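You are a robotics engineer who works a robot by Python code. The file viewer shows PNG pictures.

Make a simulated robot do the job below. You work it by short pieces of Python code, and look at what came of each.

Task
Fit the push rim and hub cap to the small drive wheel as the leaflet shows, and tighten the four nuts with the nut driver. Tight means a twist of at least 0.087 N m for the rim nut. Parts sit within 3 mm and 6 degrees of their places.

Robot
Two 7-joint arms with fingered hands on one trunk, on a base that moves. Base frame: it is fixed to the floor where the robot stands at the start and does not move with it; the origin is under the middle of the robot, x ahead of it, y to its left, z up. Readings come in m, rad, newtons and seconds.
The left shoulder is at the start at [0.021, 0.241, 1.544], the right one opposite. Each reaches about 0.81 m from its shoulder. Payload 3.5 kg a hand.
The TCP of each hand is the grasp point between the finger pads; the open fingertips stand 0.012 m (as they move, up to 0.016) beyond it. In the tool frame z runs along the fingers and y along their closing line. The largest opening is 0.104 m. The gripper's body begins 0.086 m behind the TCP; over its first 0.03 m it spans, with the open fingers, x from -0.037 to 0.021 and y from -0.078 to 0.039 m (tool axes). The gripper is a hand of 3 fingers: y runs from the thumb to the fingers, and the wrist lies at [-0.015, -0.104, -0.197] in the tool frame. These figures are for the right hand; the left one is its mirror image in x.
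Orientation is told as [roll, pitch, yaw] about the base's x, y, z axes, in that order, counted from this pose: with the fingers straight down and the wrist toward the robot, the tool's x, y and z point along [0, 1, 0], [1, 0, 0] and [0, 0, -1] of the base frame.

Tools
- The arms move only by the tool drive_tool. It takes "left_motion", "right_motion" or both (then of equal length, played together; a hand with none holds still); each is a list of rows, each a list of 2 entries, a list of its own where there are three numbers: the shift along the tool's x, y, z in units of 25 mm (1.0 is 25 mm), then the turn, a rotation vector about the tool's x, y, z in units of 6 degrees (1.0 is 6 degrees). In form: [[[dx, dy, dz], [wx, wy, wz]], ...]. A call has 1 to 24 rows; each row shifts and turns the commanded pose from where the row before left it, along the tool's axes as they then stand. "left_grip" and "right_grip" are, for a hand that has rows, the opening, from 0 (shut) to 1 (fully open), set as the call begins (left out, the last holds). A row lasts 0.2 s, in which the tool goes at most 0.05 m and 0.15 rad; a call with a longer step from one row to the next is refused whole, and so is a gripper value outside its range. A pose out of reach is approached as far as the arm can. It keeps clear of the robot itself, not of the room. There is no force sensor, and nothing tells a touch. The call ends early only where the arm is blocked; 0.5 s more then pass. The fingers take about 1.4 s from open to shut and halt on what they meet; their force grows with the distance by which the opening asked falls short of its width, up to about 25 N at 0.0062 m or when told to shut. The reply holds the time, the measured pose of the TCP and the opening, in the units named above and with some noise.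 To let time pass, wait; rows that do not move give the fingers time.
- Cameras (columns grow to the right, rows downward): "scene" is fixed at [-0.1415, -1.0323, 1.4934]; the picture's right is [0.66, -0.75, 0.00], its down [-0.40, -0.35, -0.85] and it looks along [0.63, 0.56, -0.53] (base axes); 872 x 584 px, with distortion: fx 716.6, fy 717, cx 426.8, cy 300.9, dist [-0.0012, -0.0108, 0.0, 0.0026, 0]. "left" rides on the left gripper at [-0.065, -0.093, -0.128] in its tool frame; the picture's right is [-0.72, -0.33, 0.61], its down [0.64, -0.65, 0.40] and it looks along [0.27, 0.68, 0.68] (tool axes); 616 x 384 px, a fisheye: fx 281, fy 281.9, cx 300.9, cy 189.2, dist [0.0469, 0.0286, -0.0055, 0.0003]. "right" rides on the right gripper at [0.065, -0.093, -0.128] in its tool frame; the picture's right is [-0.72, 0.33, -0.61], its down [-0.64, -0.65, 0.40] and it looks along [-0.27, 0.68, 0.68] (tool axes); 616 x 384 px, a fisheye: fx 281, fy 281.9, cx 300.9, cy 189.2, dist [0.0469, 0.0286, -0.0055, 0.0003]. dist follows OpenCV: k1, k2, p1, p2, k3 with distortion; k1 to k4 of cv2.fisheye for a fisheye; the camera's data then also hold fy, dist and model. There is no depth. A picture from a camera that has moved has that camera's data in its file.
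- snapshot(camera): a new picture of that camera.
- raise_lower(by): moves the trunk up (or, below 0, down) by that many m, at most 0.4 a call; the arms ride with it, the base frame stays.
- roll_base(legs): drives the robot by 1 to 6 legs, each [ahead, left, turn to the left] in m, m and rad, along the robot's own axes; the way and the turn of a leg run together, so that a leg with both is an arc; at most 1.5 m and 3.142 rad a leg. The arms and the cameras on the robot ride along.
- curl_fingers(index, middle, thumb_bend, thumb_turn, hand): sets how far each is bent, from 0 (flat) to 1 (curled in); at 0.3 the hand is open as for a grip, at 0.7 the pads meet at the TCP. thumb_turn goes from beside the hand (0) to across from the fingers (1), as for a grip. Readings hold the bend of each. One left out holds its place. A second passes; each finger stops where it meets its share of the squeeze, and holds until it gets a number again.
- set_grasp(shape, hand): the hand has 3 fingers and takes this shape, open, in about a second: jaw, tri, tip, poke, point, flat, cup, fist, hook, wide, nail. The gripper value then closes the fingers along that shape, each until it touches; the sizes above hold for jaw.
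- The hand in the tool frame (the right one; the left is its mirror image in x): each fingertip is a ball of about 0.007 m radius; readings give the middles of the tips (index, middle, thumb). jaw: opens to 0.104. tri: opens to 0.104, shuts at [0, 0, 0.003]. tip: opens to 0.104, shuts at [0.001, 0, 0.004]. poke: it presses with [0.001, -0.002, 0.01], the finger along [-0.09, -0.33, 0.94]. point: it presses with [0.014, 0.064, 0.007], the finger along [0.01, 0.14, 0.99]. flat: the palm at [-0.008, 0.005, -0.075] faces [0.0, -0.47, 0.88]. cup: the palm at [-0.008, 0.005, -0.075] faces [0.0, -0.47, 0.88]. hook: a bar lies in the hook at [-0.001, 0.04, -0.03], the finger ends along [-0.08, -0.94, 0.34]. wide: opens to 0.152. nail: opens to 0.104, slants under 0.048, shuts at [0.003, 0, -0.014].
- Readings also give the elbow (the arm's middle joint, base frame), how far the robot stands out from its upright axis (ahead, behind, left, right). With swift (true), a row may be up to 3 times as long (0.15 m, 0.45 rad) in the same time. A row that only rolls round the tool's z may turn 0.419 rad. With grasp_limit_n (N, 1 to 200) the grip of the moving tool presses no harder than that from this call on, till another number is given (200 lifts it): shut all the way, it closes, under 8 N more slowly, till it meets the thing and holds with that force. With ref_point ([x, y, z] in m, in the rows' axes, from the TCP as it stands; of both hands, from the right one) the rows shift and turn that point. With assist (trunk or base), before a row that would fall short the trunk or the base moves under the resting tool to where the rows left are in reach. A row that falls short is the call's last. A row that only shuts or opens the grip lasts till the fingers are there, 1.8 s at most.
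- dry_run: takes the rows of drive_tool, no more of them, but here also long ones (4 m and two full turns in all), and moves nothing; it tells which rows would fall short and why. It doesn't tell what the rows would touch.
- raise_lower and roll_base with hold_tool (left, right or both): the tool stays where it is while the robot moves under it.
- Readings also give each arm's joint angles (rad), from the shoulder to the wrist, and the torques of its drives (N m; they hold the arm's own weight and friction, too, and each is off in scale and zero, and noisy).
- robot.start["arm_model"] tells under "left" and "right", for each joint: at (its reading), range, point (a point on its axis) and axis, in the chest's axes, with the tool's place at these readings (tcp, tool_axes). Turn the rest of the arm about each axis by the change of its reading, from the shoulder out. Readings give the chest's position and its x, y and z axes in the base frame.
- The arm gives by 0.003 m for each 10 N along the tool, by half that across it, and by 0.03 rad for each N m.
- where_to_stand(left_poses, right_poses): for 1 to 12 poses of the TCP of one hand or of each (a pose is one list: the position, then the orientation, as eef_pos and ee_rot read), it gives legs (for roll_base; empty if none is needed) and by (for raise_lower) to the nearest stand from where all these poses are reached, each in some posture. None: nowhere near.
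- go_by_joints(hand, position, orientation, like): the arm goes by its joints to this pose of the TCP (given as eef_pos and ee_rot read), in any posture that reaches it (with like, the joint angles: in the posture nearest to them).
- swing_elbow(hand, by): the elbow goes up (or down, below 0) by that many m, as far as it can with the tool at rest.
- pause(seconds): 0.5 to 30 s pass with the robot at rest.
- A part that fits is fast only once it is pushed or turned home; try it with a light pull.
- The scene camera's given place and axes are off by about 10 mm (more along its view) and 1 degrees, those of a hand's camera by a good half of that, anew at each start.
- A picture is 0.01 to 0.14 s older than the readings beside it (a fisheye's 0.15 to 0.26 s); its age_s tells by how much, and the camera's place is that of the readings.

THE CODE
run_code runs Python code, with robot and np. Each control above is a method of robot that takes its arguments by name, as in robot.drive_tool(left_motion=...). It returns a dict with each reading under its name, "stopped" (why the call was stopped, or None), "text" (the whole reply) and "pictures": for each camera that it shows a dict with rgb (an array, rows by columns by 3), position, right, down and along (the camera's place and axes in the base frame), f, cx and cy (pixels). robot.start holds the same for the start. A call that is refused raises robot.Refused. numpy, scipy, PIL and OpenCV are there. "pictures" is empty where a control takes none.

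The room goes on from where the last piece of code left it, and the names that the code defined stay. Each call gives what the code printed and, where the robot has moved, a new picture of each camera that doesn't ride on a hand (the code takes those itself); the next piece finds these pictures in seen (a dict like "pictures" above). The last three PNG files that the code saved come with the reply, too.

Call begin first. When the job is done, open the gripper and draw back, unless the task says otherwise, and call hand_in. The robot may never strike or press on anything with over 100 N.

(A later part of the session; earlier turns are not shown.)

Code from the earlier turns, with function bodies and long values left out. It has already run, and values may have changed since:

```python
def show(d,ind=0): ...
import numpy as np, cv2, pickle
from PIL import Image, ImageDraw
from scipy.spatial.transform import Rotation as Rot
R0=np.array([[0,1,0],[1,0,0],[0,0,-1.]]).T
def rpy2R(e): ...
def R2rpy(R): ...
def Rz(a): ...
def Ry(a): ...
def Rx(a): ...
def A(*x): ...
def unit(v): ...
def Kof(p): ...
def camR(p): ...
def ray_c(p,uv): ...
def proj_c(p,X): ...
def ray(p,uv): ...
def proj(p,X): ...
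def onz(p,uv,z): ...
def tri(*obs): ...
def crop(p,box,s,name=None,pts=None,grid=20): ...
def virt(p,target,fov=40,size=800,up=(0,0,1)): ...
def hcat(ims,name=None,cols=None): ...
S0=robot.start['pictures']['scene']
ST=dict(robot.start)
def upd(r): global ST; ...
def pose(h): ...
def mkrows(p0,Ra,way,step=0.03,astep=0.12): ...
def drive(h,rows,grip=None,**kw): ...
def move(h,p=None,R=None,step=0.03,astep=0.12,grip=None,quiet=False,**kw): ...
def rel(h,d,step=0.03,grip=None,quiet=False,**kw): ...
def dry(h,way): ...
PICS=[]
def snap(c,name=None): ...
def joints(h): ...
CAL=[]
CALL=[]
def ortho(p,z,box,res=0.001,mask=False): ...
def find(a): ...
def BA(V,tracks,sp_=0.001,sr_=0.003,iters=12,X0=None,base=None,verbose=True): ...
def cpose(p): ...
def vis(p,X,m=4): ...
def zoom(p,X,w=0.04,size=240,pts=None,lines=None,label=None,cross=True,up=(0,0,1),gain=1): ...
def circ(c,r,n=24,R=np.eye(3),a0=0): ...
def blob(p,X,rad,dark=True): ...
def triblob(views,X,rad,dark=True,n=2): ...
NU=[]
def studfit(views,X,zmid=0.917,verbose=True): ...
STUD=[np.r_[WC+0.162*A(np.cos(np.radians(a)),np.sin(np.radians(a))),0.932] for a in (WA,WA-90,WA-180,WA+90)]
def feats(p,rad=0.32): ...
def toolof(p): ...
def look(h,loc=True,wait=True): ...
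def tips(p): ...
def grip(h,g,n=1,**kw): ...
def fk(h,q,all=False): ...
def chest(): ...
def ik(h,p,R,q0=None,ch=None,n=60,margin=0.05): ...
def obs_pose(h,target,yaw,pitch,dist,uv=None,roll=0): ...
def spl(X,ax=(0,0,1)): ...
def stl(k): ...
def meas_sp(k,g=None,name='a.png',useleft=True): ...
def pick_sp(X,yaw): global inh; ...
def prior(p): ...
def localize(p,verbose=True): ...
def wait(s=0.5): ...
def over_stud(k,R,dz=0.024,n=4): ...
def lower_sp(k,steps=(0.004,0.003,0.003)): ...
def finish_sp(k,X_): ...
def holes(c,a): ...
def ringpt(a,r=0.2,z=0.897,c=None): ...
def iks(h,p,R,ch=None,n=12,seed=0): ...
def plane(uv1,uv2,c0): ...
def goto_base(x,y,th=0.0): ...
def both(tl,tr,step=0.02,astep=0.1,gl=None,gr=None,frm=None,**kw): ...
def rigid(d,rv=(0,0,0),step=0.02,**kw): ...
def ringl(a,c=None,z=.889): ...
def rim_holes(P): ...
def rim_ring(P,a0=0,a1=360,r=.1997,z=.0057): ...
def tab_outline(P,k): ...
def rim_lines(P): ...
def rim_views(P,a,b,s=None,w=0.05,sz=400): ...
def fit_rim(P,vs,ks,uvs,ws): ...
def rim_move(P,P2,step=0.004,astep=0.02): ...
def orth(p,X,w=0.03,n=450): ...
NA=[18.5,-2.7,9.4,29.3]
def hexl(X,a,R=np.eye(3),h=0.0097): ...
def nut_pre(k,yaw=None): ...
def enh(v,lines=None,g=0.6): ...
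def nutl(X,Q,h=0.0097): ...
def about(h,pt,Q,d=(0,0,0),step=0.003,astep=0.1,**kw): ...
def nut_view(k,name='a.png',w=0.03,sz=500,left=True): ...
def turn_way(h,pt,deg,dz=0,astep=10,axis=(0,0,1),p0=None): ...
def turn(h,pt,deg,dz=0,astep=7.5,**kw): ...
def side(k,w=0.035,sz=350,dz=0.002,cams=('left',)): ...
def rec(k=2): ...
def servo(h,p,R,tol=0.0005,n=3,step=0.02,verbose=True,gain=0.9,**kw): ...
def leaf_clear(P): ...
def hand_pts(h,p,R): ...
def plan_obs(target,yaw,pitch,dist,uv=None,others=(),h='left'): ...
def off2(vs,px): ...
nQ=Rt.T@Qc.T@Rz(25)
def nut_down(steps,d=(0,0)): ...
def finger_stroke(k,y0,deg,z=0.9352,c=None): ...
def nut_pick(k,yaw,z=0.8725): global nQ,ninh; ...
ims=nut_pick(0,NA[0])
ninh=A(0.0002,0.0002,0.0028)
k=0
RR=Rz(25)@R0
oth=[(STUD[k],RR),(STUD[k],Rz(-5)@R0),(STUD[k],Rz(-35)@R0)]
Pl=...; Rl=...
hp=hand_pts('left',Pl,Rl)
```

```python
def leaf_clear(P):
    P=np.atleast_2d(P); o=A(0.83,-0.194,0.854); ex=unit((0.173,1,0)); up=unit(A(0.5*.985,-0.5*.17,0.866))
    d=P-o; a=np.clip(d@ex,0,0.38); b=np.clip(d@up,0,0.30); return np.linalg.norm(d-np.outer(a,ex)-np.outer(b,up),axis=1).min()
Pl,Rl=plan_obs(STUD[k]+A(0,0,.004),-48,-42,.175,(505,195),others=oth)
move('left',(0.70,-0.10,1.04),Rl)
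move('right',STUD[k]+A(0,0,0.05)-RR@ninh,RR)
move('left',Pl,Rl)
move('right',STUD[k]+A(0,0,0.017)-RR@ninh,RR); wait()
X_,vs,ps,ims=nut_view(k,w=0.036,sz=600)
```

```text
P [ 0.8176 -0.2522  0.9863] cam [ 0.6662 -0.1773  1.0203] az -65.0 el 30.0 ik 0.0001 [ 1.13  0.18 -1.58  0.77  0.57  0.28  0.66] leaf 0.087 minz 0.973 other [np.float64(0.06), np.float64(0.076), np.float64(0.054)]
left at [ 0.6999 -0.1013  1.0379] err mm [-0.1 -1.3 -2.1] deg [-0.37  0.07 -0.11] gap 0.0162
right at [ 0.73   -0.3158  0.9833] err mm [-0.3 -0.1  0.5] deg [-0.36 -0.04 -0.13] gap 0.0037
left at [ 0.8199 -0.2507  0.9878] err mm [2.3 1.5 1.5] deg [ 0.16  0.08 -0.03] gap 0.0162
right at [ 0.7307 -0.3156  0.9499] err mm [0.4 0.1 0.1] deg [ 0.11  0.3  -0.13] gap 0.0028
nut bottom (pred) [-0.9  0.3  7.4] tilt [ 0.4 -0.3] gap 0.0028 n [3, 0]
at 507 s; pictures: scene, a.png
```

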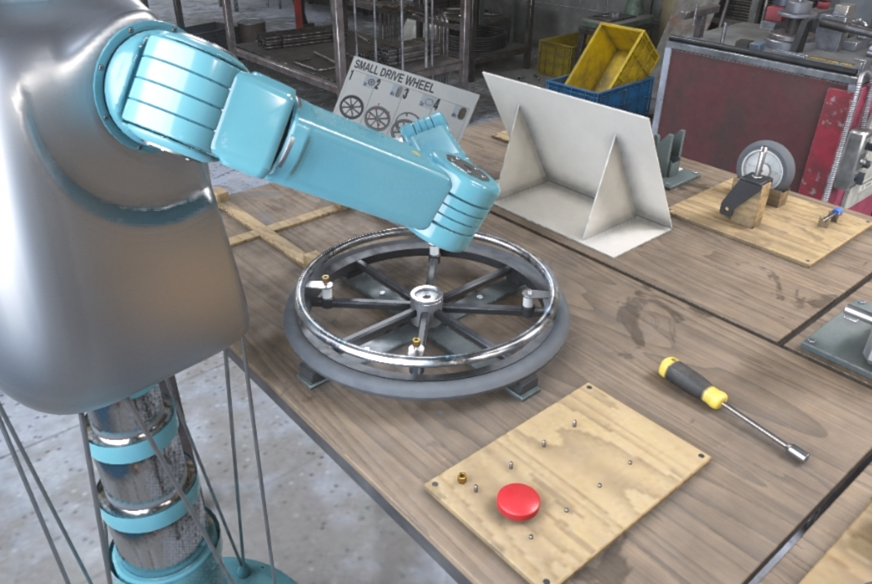

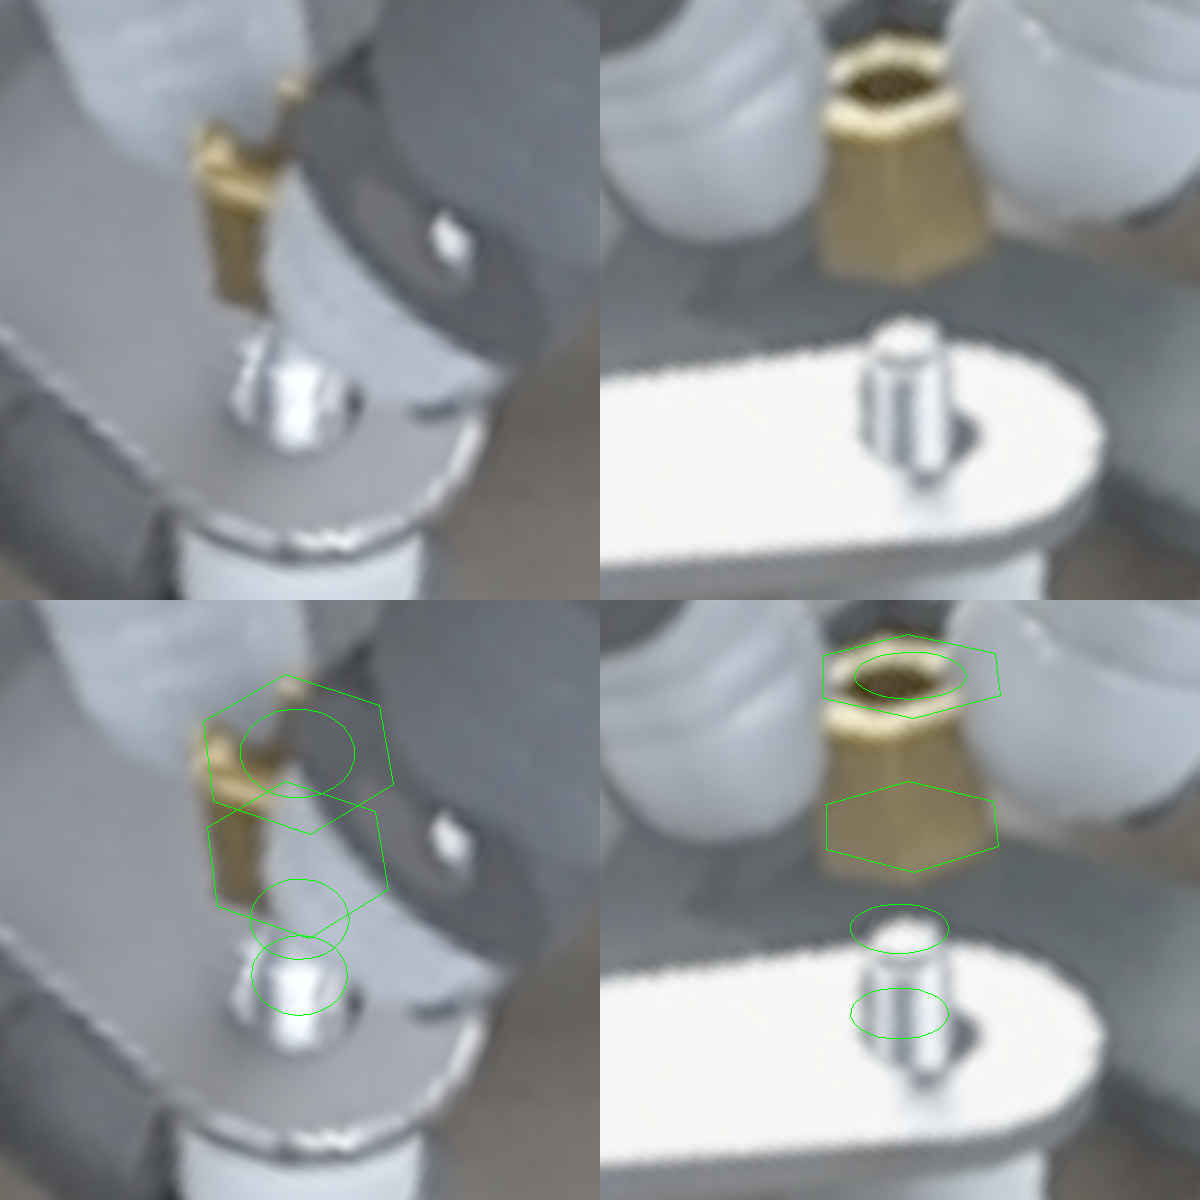

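```python
d=off2(vs,[8,0]); print(d)
Qc=Rot.from_rotvec(np.radians(7)*A(.42,-.906,0)).as_matrix()
t,Rt=toolof(ps[0]); nQ=Rt.T@Qc.T@Rz(25); nb=ninh+A(0,0,.0097); ninh=nb+0.0097*nQ[:,2]
about('right',nb,Qc,np.r_[-d,-0.004],astep=0.03); wait()
X_,vs,ps,ims=nut_view(k)
```

```text
[ 0.0002 -0.0005]
nut bottom (pred) [-1.9  1.2  3. ] tilt [0.1 0.1] gap 0.0025 n [3, 0]
at 509 s; pictures: scene, a.png
```

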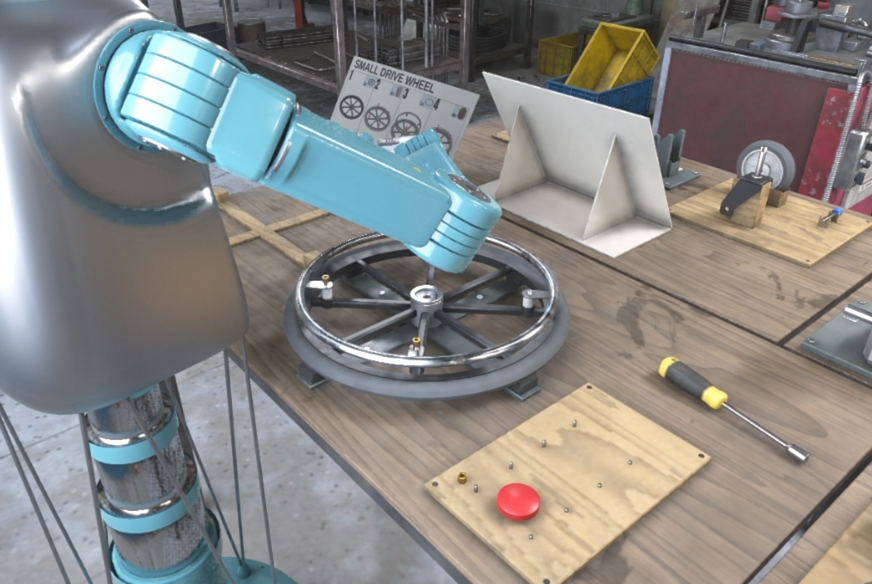

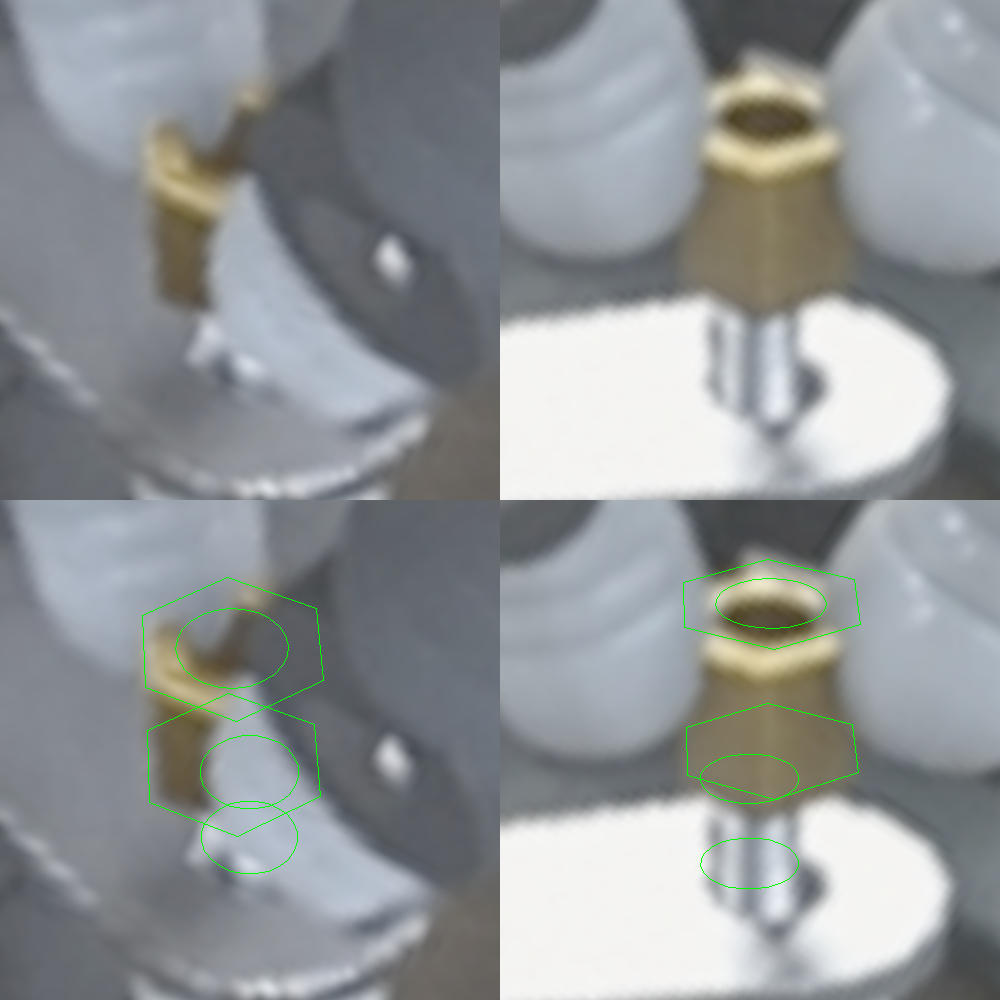

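```python
d=off2(vs,[-1,14.5]); print(d)
vs,ps=nut_down((0.0005,0.0012,0.0015,0.0012),d*1.1)
```

```text
[-0.001   0.0002]
nut bottom (pred) [-0.8  0.9  2.4] tilt [0.3 0.1] gap 0.0025 n [4, 0]
   tq [15.18, 1.51, 5.21, 3.92, -0.27, 0.49, 0.04]
nut bottom (pred) [-0.6  1.1  2.3] tilt [0.3 0. ] gap 0.0025 n [3, 0]
   tq [15.35, 1.82, 4.98, 3.93, -0.26, 0.5, 0.06]
nut bottom (pred) [-0.4  0.8  0.1] tilt [0.1 0. ] gap 0.002 n [4, 0]
   tq [16.38, 1.63, 5.46, 3.88, -0.47, 0.72, 0.07]
nut bottom (pred) [-1.4 -0.2 -1.2] tilt [0.1 0.1] gap 0.0038 n [6, 0]
   tq [15.65, -0.52, 5.34, 5.06, -0.03, 0.86, 0.17]
at 514 s; pictures: scene, a.png
```

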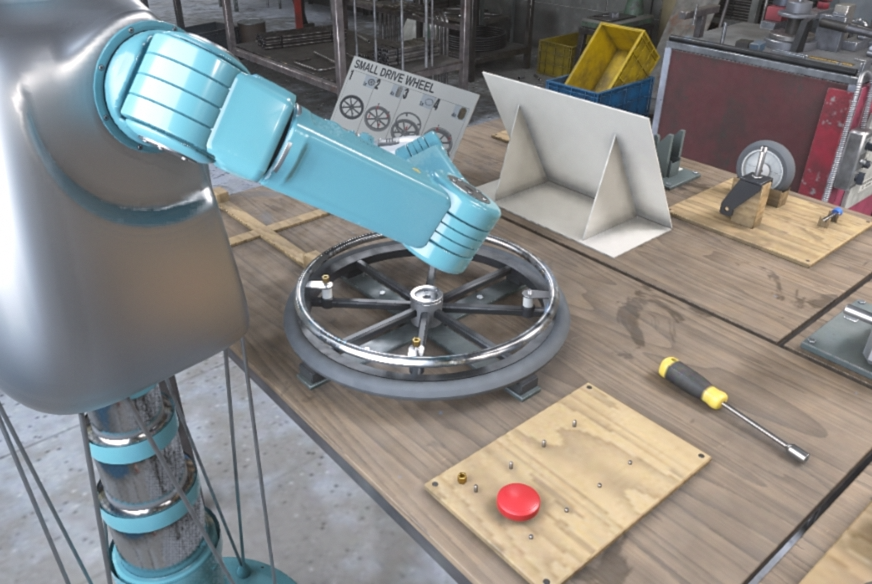

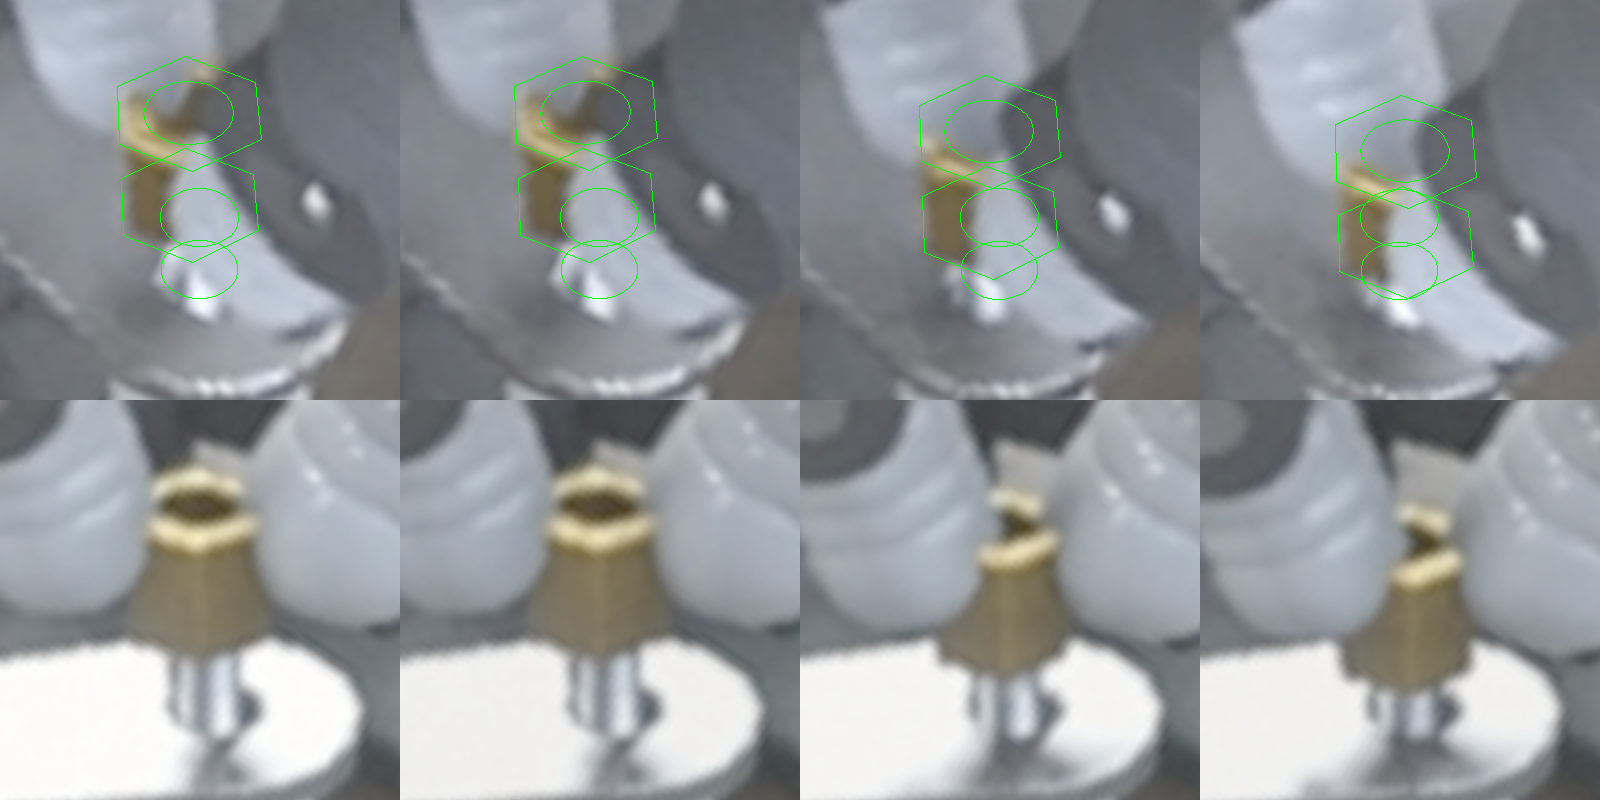

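```python
print(ST['right_fingertips'])
Pl,Rl=plan_obs(STUD[k]+A(0,0,.004),-48,-42,.24,(505,195),others=oth)
move('left',Pl,Rl)
rel('right',(0.0005,0.0003,-0.0006))
npt=ninh+A(0,0.0006,0.003)
I=[];J=[]; wait(); rec(k)
for i in range(2):
    turn('right',npt,-32,-0.0003); wait(); rec(k)
rel('right',(0,0,0.003),step=0.001); wait(); rec(k); joints('right')
rel('right',(0,0,-0.0015),step=0.001); wait(); rec(k); joints('right')
hcat(I+J,'a.png',len(I))
```

```text
[[0.0007, 0.0076, 0.0041], [-0.0093, -0.0024, -0.057], [0.0005, -0.0098, 0.0032]]
P [ 0.7937 -0.2009  1.0184] cam [ 0.6423 -0.1261  1.0523] az -65.0 el 30.0 ik 0.0 [ 1.12  0.45 -1.48  1.18  0.54  0.13  0.64] leaf 0.108 minz 1.005 other [np.float64(0.101), np.float64(0.113), np.float64(0.086)]
left at [ 0.7957 -0.2014  1.0163] err mm [ 2.  -0.5 -2.1] deg [ 0.26  0.06 -0.01] gap 0.0162
right at [ 0.7301 -0.315   0.9407] moved mm [ 2.1  1.6 -0.4] gap 0.0037
turned to [ 0.7 -6.9 -6.9] pt [ 0.7306 -0.3139  0.9339] gap 0.0037 tq [14.86, -2.73, 4.24, 5.18, -0.86, 0.82, 0.28]
turned to [  0.7  -6.8 -38.7] pt [ 0.7319 -0.3117  0.9337] gap 0.0037 tq [15.63, -2.23, 2.82, 4.01, -1.12, -0.46, -0.02]
right at [ 0.7302 -0.3088  0.9407] moved mm [0.8 1.8 1.1] gap 0.0012
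right q [0.867, 0.066, -1.052, 1.232, -0.052, -1.635, 1.548] tq [15.71, 0.43, 3.32, 3.97, -1.5, -1.1, -0.19] elbow [0.435, -0.458, 1.1242] chest [0.1865, -0.2201, 1.3236] base [0.1668, -0.2183, -0.0]
right at [ 0.7303 -0.3088  0.9407] moved mm [ 0.   0.  -0.3] gap 0.0012
right q [0.867, 0.066, -1.052, 1.232, -0.052, -1.634, 1.548] tq [14.78, 0.49, 3.18, 3.67, -1.21, -1.09, -0.23] elbow [0.435, -0.458, 1.1242] chest [0.1864, -0.2201, 1.3236] base [0.1668, -0.2183, -0.0]
at 522 s; pictures: scene, a.png
```

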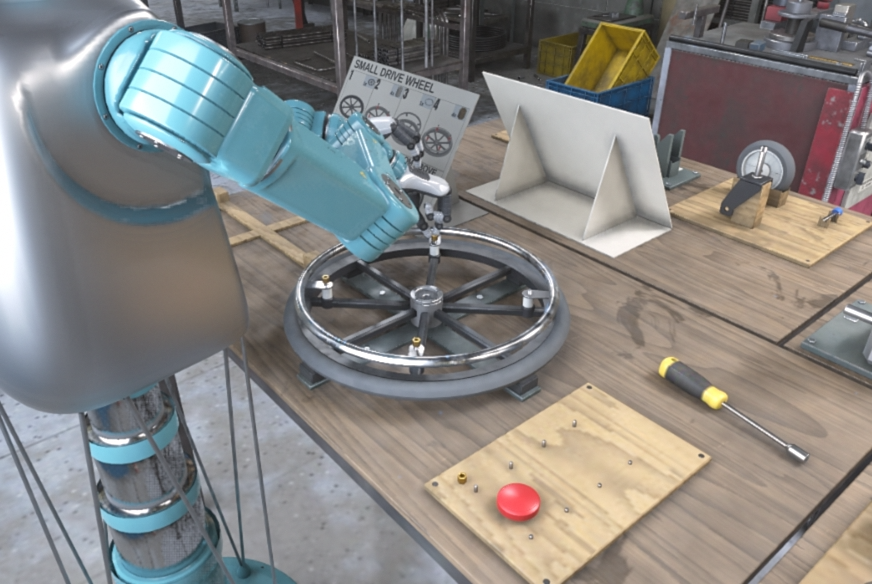

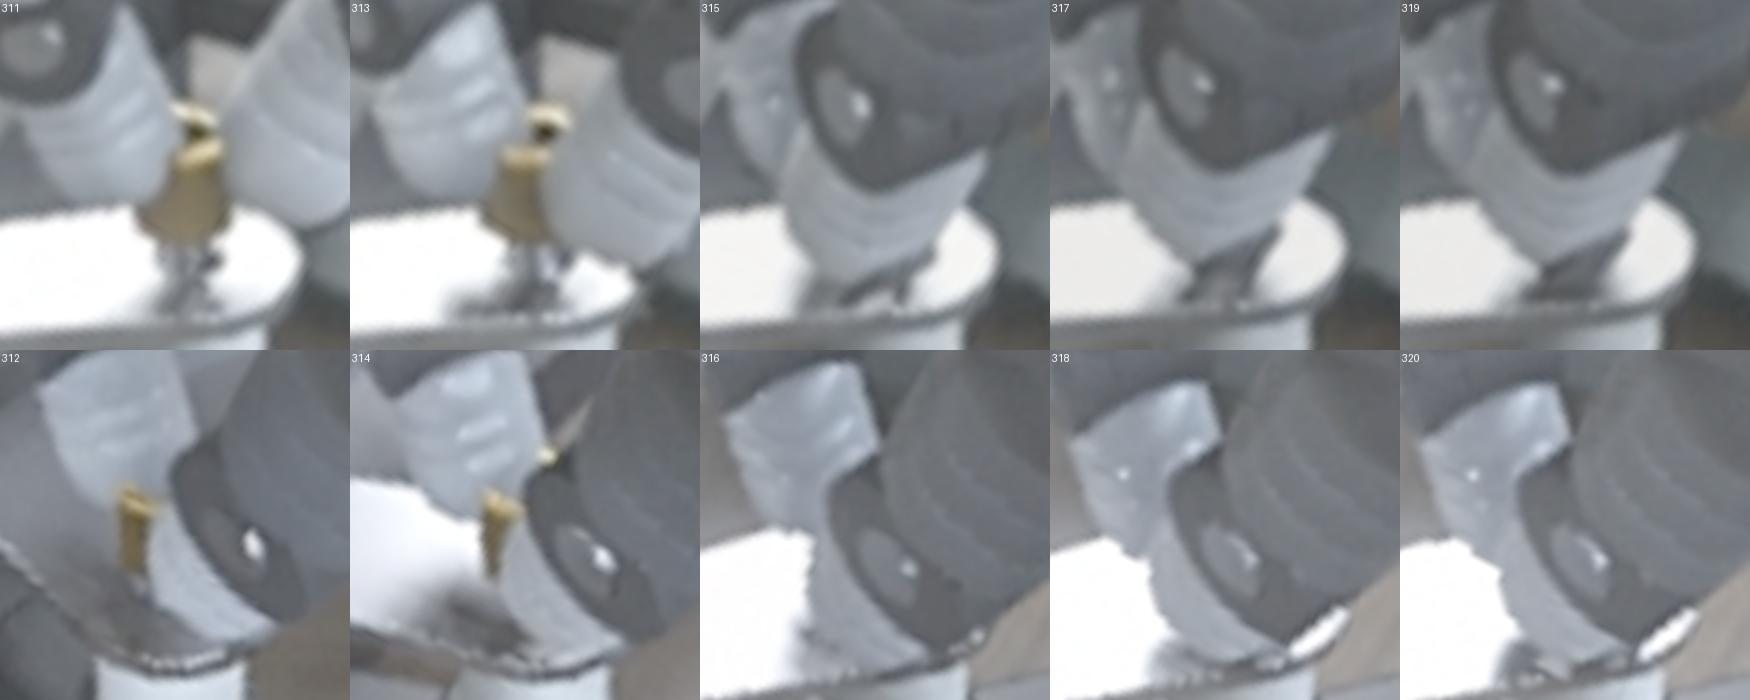

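```python
p,R=pose('right')
rel('right',R@A(0.006,0,0)+A(0,0,0.001),step=0.002); wait(); joints('right')
I=[];J=[]
grip('right',0.22,3)
rel('right',(0,0,0.025),step=0.005); wait(); rec(k)
move('right',STUD[k]+A(0.02,-0.03,0.04),Rz(20)@R0); wait(); rec(k)
q=PICS[-1]
hcat(I+J+[Image.fromarray(orth(q,np.r_[STUD[k][:2],.938],0.03,350))],'a.png',5)
```

```text
right at [ 0.7324 -0.3071  0.9425] moved mm [2.1 1.7 1.8] gap 0.0
right q [0.876, 0.049, -1.051, 1.204, -0.054, -1.628, 1.546] tq [15.32, -1.47, 3.03, 4.59, -1.05, -0.18, -0.01] elbow [0.4362, -0.4522, 1.1282] chest [0.1863, -0.2206, 1.3232] base [0.1668, -0.2183, -0.0]
right gap 0.0255 tips [[0.0004, 0.0178, 0.0036], [-0.0093, -0.0028, -0.0481], [-0.0003, -0.0198, 0.0035]] bend [0.61, 0.93, 0.6, 1.0]
right at [ 0.7332 -0.3067  0.9668] moved mm [ 0.9  0.8 24.5] gap 0.0255
right at [ 0.7505 -0.3469  0.9694] err mm [ 0.1 -1.5 -0.6] deg [-0.36 -0.01 -0.29] gap 0.0254
at 529 s; pictures: scene, a.png
```

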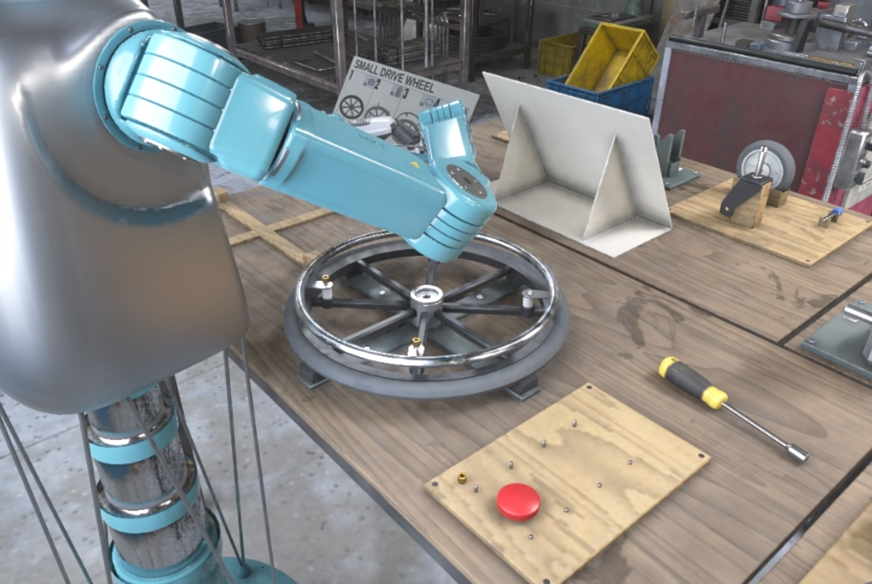

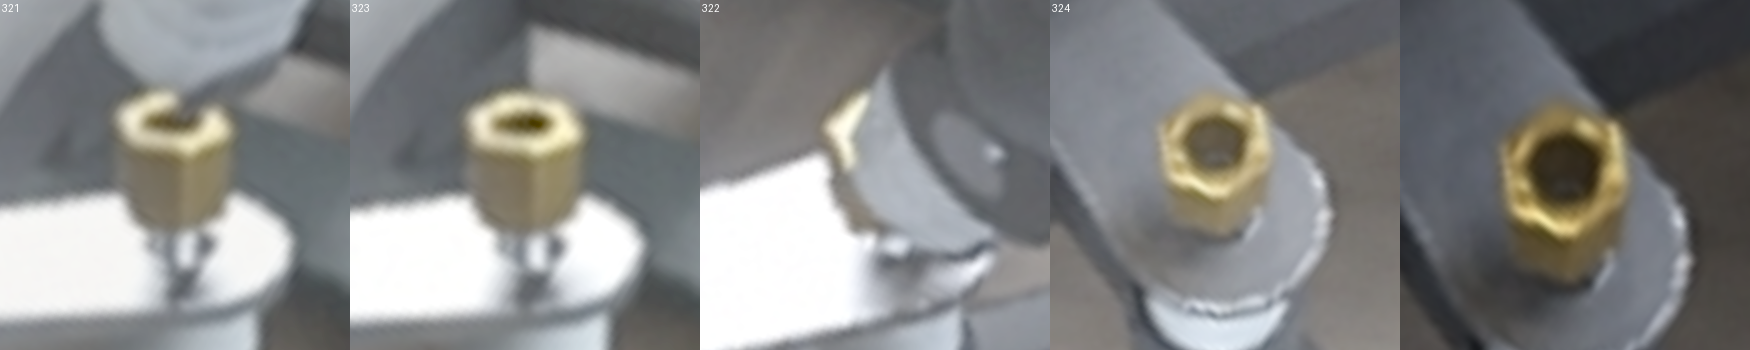

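```python
print(ik('right',STUD[0],Rz(93)@R0)[:2])
I=[];J=[]
finger_stroke(0,93,90,z=0.9347)
hcat(I+J,'a.png',len(I))
```

```text
(array([ 1.1855,  0.1046, -1.0766,  0.4165,  1.6636, -1.2566, -1.5381]), np.float64(8.907911333411727e-05))
right gap 0.0254 tips [[0.0004, 0.0178, 0.0036], [-0.0093, -0.0028, -0.0481], [-0.0003, -0.0198, 0.0035]] bend [0.61, 0.93, 0.6, 1.0]
servo right it 3 n 4 at [ 0.7309 -0.3142  0.9379] err [-0.2 -1.2  0.3] ang 0.22 read [ 0.7309 -0.3146  0.9379]
right gap 0.0075 tips [[0.0015, 0.0094, 0.0045], [-0.0089, -0.0038, -0.0525], [-0.0006, -0.0105, 0.0022]] bend [0.67, 0.96, 0.66, 1.0]
turned to [-0.1 -0.2 47.8] pt [ 0.7317 -0.3134  0.9337] gap 0.0075 tq [16.71, -0.16, 4.74, 5.26, 0.63, 0.88, 0.2]
turned to [ 0.2 -0.2  2.8] pt [ 0.7318 -0.3149  0.9351] gap 0.0074 tq [17.26, -2.6, 4.71, 6.26, -0.2, 1.0, 0.21]
right gap 0.0239 tips [[0.0005, 0.0179, 0.0037], [-0.0094, -0.0033, -0.0491], [-0.0012, -0.0201, 0.0031]] bend [0.61, 0.94, 0.61, 1.0]
at 548 s; pictures: scene, a.png
```

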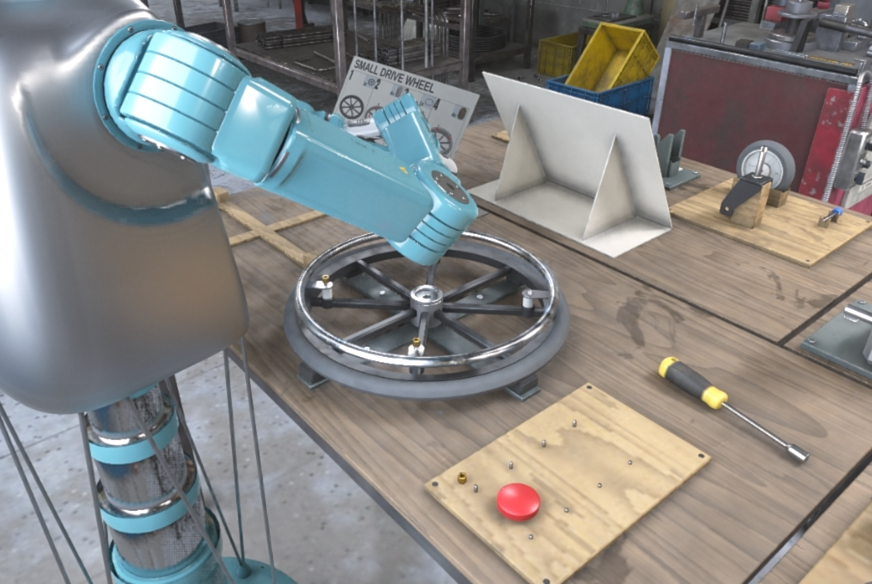

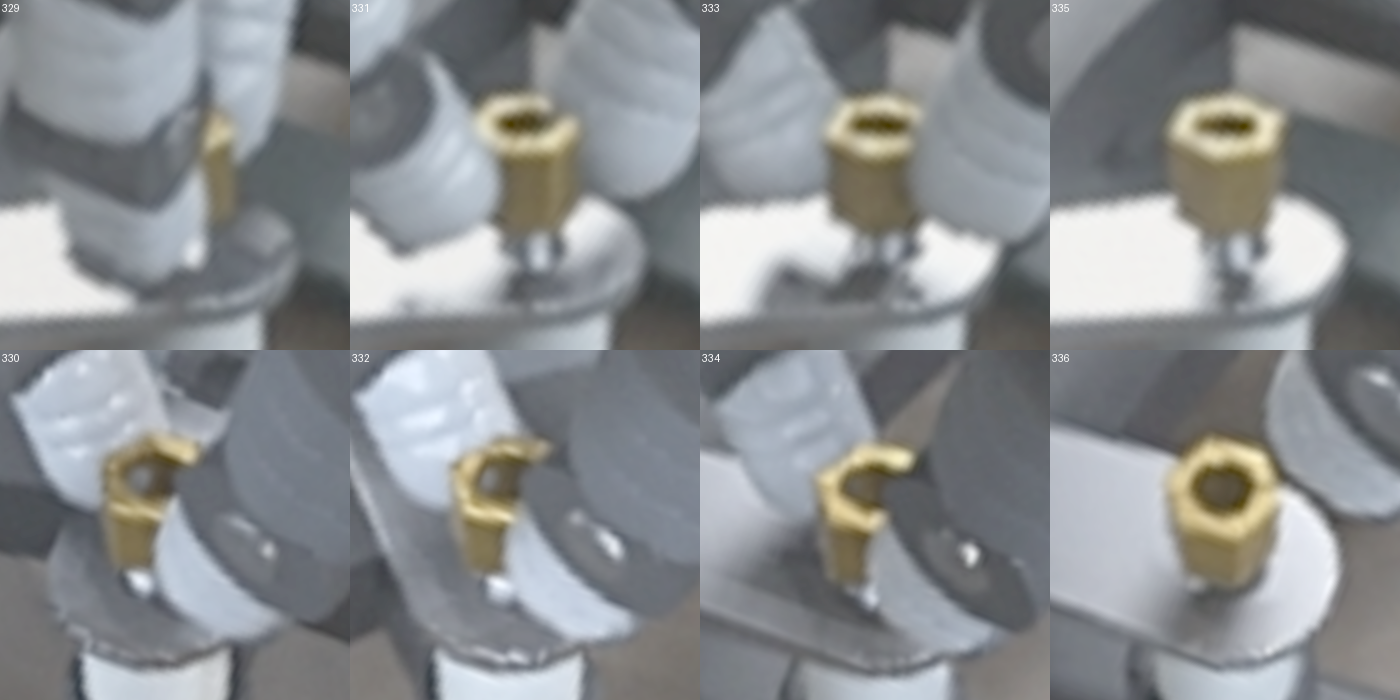

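```python
move('right',(0.60,-0.45,1.0),Rz(15)@R0,quiet=True)
move('left',(0.64,-0.10,1.05),Rl,quiet=True)
upd(robot.raise_lower(by=0.07))
goto_base(0.10,-0.38)
dry('right',[((0.36,-0.67,0.99),Rz(29)@R0),((0.36,-0.67,0.872),Rz(29)@R0)])
ims=nut_pick(3,NA[3],z=0.872); hcat(ims,'a.png')
```

```text
base [0.1039, -0.3861, 0.004]
every row is in reach
right fingertips at the last pose, as now bent (base frame): [[0.378, -0.661, 0.868], [0.363, -0.68, 0.919], [0.345, -0.681, 0.869]]
servo right it 1 n 15 at [ 0.3591 -0.6688  0.8847] err [ 0.4 -0.1  0.3] ang 0.3 read [ 0.3591 -0.6692  0.8845]
servo right it 4 n 11 at [ 0.3589 -0.6682  0.8727] err [ 0.6 -0.7 -0.7] ang 0.07 read [ 0.3589 -0.6679  0.871 ]
right q [-0.195, 1.122, -0.777, 1.965, 0.086, -0.419, 0.756] tq [1.0, 10.97, 1.96, 2.02, -0.03, -0.09, -0.03] elbow [0.1189, -0.8862, 1.2437] chest [0.1101, -0.3848, 1.3936] base [0.1038, -0.3865, 0.004]
right gap 0.002 tips [[0.001, 0.0118, 0.0062], [-0.0088, -0.0041, -0.0467], [0.0005, -0.0108, 0.003]] bend [0.63, 0.93, 0.68, 1.0]
right q [-0.194, 1.121, -0.775, 1.962, 0.087, -0.415, 0.754] tq [0.17, 10.97, 0.61, 2.49, 0.39, -0.25, -0.04] elbow [0.1203, -0.8885, 1.2409] chest [0.1104, -0.385, 1.3936] base [0.1038, -0.3865, 0.004]
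loc right 344 n 11 / 14 med 0.44 dx [-0.2  0.3 -0.1  0.7  0.1  0.1] sd [0.3  0.36 0.34]
ninh [ 0.     -0.0022  0.0028]
right at [ 0.3597 -0.6696  0.8941] moved mm [-2.  -1.  21.8] gap 0.0003
loc right 345 n 22 / 22 med 0.3 dx [-0.2 -0.3 -0.5  1.6  0.8 -0.6] sd [0.27 0.32 0.32]
0.0003 [[0.0005, 0.0091, 0.0054], [-0.0089, -0.0033, -0.0557], [0.0005, -0.0108, 0.003]]
at 568 s; pictures: scene, a.png
```

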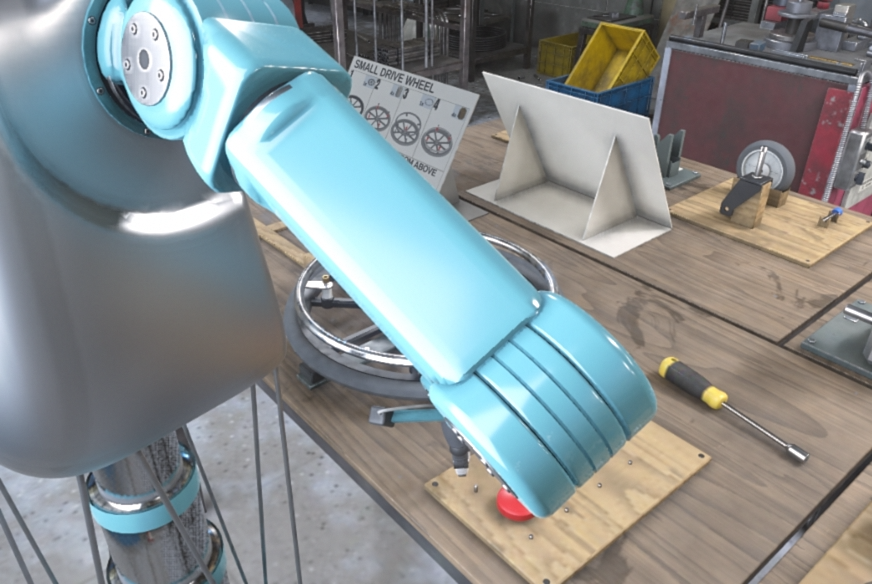

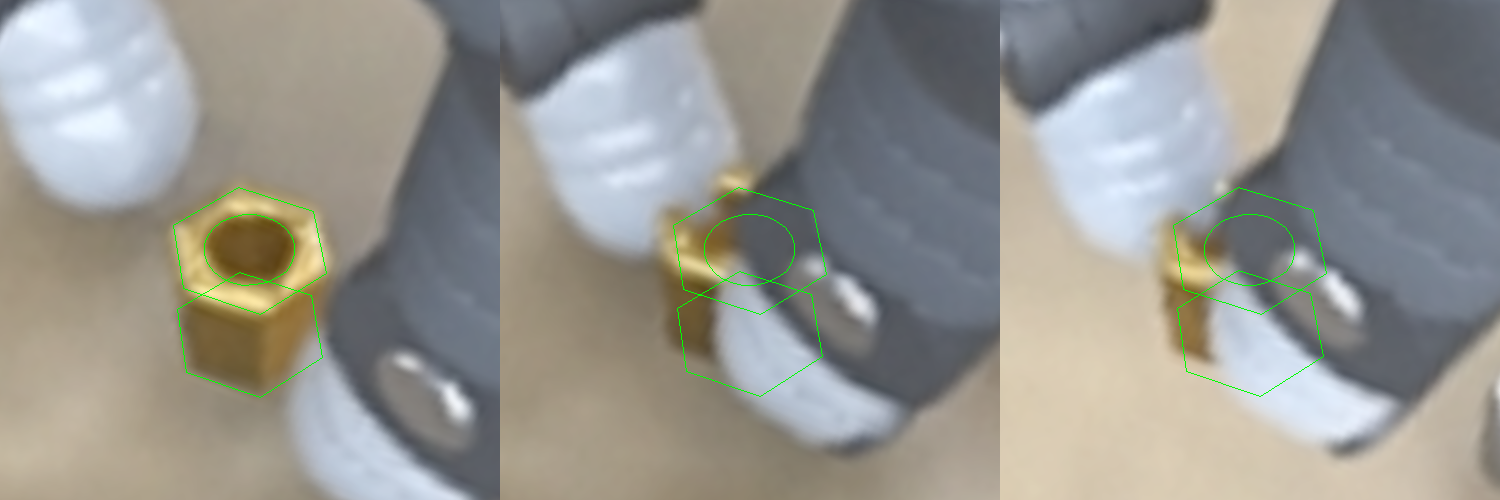

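```python
t1,R1=toolof(PICS[344]); t2,R2=toolof(PICS[345])
rel('right',t1-t2+A(0,0,0.0003),step=0.006); wait()
grip('right',0.19,3); rel('right',(0,0,0.012),step=0.006); wait()
q=look('right'); v,c=blob(q,NU[3],.0045); Xn=onz(v,c,.8700); print(Xn,(Xn-NU[3])*1e3)
hcat([enh(zoom(q,NU[3],0.035,500),nutl(Xn,Rz(NA[3]))[:3],0.8),Image.fromarray(orth(q,NU[3],0.03,500))],'a.png')
```

```text
right at [ 0.3605 -0.6681  0.8741] moved mm [  0.6   1.5 -20. ] gap 0.0003
right gap 0.0188 tips [[0.0001, 0.0182, 0.004], [-0.0092, -0.0049, -0.0487], [0.0, -0.0171, 0.0033]] bend [0.61, 0.94, 0.63, 1.0]
right at [ 0.3601 -0.6692  0.8853] moved mm [-0.3 -0.9 11.1] gap 0.0188
loc right 346 n 14 / 16 med 0.28 dx [ 0.2  0.1 -0.4  1.3  0.6 -0.1] sd [0.29 0.37 0.33]
[ 0.3607 -0.6682  0.87  ] [ 1.7987  0.8411 -0.3   ]
at 573 s; pictures: scene, a.png
```

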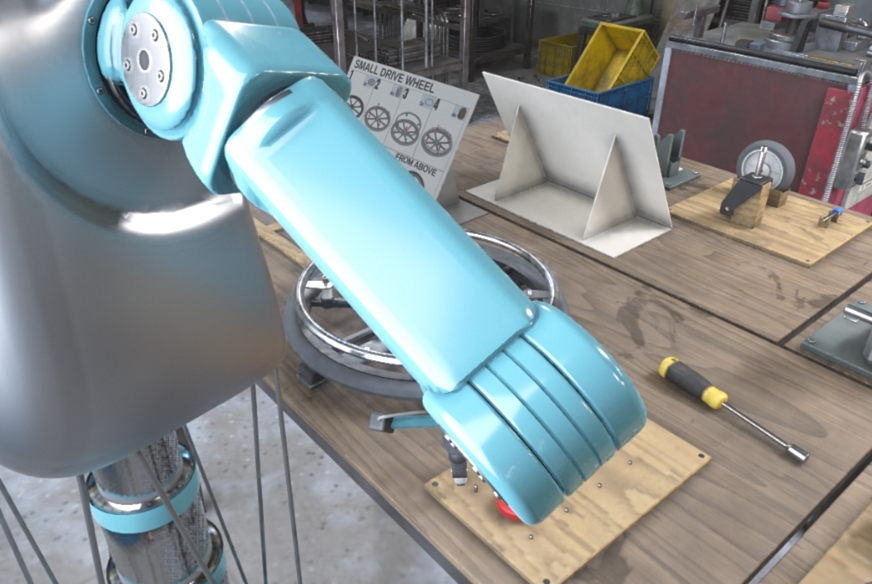

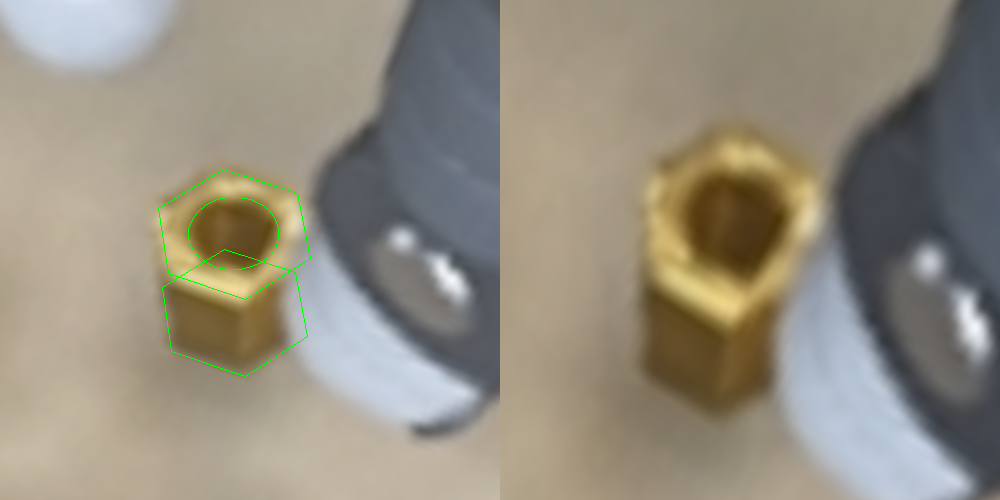

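```python
NU[3]=np.r_[Xn[:2],.8703]; yaw=27
R=Rz(yaw)@Ry(-6)@R0; mid=A(0.0004,-0.0005,0.004); G=np.r_[NU[3][:2],0.8678]-R@mid
move('right',G+A(0,0,.012),R,quiet=True)
q0=servo('right',G,R,n=4,step=0.005,tol=0.0006); joints('right')
grip('right',0,1,grasp_limit_n=4.5); wait(); joints('right')
q1=look('right'); t1,R1=toolof(q1); ninh=R1.T@(NU[3]-t1); nQ=R1.T@Rz(yaw); print('ninh',ninh)
rel('right',(0,0,0.016),step=0.008); wait()
q2=look('right'); t2,R2=toolof(q2); X2=t2+R2@ninh; print(ST['right_finger_gap'],ST['right_fingertips'])
hcat([enh(zoom(q,X_,0.035,500),nutl(X_,Rz(yaw))[:3],0.8) for q,X_ in((q0,NU[3]),(q1,NU[3]),(q2,X2))],'a.png')
```

```text
servo right it 4 n 14 at [ 0.3609 -0.6691  0.874 ] err [ 0.1  0.6 -2.1] ang 0.29 read [ 0.3619 -0.6691  0.8751]
right q [-0.368, 1.061, -0.604, 1.943, -0.101, -0.323, 0.864] tq [-1.79, 6.81, -0.95, -1.07, 0.34, -0.55, -0.11] elbow [0.0905, -0.8799, 1.2345] chest [0.1089, -0.3827, 1.3927] base [0.1038, -0.3865, 0.004]
right gap 0.0002 tips [[0.0007, 0.006, 0.0033], [-0.0093, -0.0033, -0.0489], [-0.0019, -0.0164, 0.0032]] bend [0.67, 0.94, 0.69, 1.0]
right q [-0.37, 1.065, -0.604, 1.95, -0.099, -0.328, 0.866] tq [0.48, 5.95, 0.32, -1.44, -0.13, -0.44, -0.24] elbow [0.0928, -0.8839, 1.2361] chest [0.1084, -0.3826, 1.3927] base [0.1037, -0.3865, 0.004]
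loc right 352 n 16 / 17 med 0.19 dx [-0.2 -0.6 -0.4 -0.3  0.3 -0.6] sd [0.27 0.35 0.31]
ninh [-0.0006  0.0013  0.0045]
right at [ 0.3605 -0.6684  0.8812] moved mm [1.7 0.8 7. ] gap 0.0035
loc right 353 n 17 / 17 med 0.26 dx [ 0.5 -0.1 -0.4  0.9  0.3  1. ] sd [0.28 0.36 0.33]
0.0037 [[0.0008, 0.0074, 0.0033], [-0.0086, -0.0029, -0.0557], [-0.0008, -0.0126, 0.0046]]
at 582 s; pictures: scene, a.png
```

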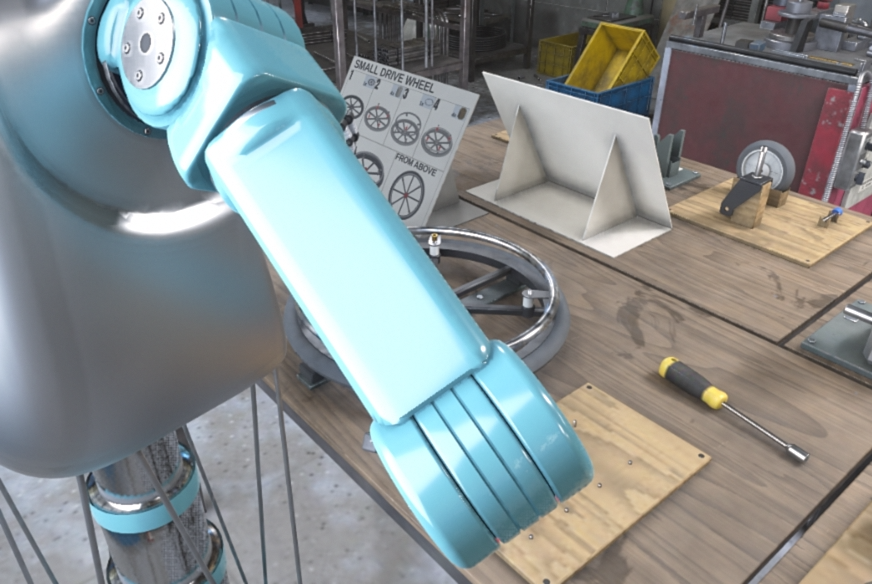

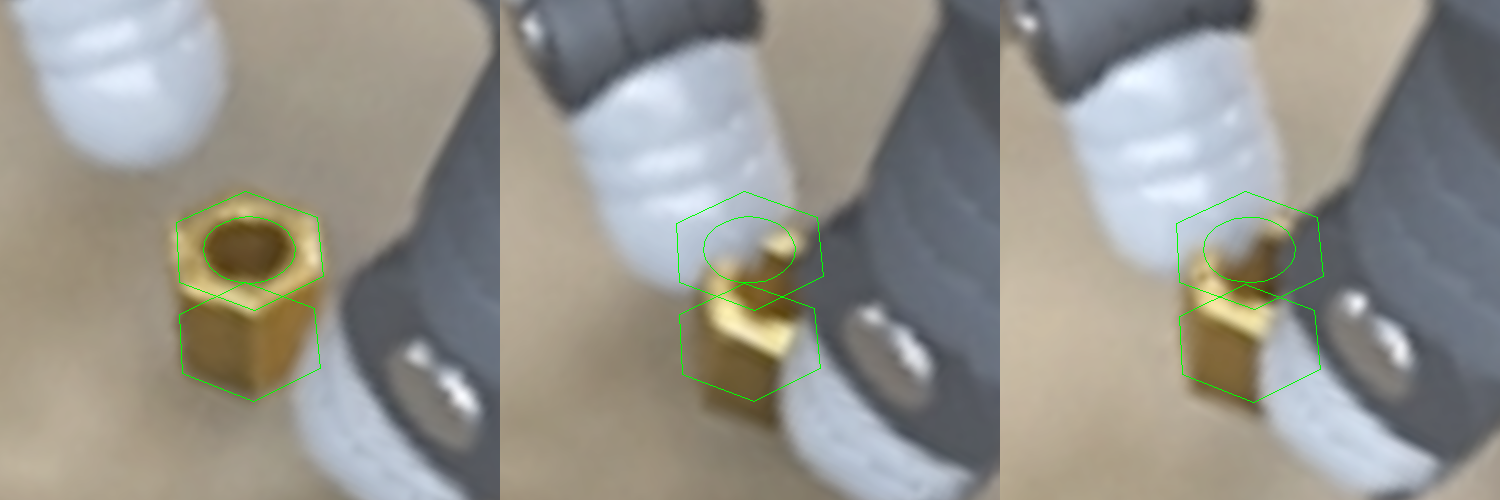

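```python
ninh=A(-0.0003,-0.0012,0.0046)
move('right',np.r_[pose('right')[0][:2],1.06],step=0.02,quiet=True)
move('right',(0.56,-0.56,1.07),Rz(25)@Ry(-4)@R0,quiet=True)
move('left',(0.58,-0.26,1.11),Rz(-45)@Ry(-40)@R0,quiet=True)
goto_base(0.125,-0.43); upd(robot.raise_lower(by=-0.085))
k=1; RR=Rz(25)@Ry(-4)@R0
oth=[(STUD[k],RR),(STUD[k],Rz(-5)@R0),(STUD[k],Rz(-35)@R0)]
Pl,Rl=plan_obs(STUD[k]+A(0,0,.004),-48,-42,.175,(505,195),others=oth)
move('right',STUD[k]+A(0,0,0.05)-RR@ninh,RR)
move('left',Pl+A(-.03,.05,.02),Rl,quiet=True); move('left',Pl,Rl)
move('right',STUD[k]+A(0,0,0.017)-RR@ninh,RR); wait()
X_,vs,ps,ims=nut_view(k,w=0.036,sz=600)
```

```text
base [0.1197, -0.4271, 0.003]
P [ 0.7786 -0.478   0.9863] cam [ 0.6272 -0.4031  1.0203] az -65.0 el 30.0 ik 0.0002 [ 1.2   0.12 -1.69  0.72  0.78  0.29  0.57] leaf 0.276 minz 0.973 other [np.float64(0.064), np.float64(0.076), np.float64(0.054)]
right at [ 0.6114 -0.5884  0.9861] err mm [-80.6 -47.9   1.4] deg [ 0.05 -0.37 -0.03] gap 0.0038
left at [ 0.7769 -0.4757  0.985 ] err mm [-1.7  2.3 -1.3] deg [-0.15 -0.08  0.01] gap 0.0162
right at [ 0.6123 -0.5891  0.987 ] err mm [-79.7 -48.6  35.3] deg [-0.03 -0.34 -0.09] gap 0.0038
nut bottom (pred) [-80.1 -47.8  42.4] tilt [1.  0.7] gap 0.0038 n [7, 5]
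at 595 s; pictures: scene, a.png
```

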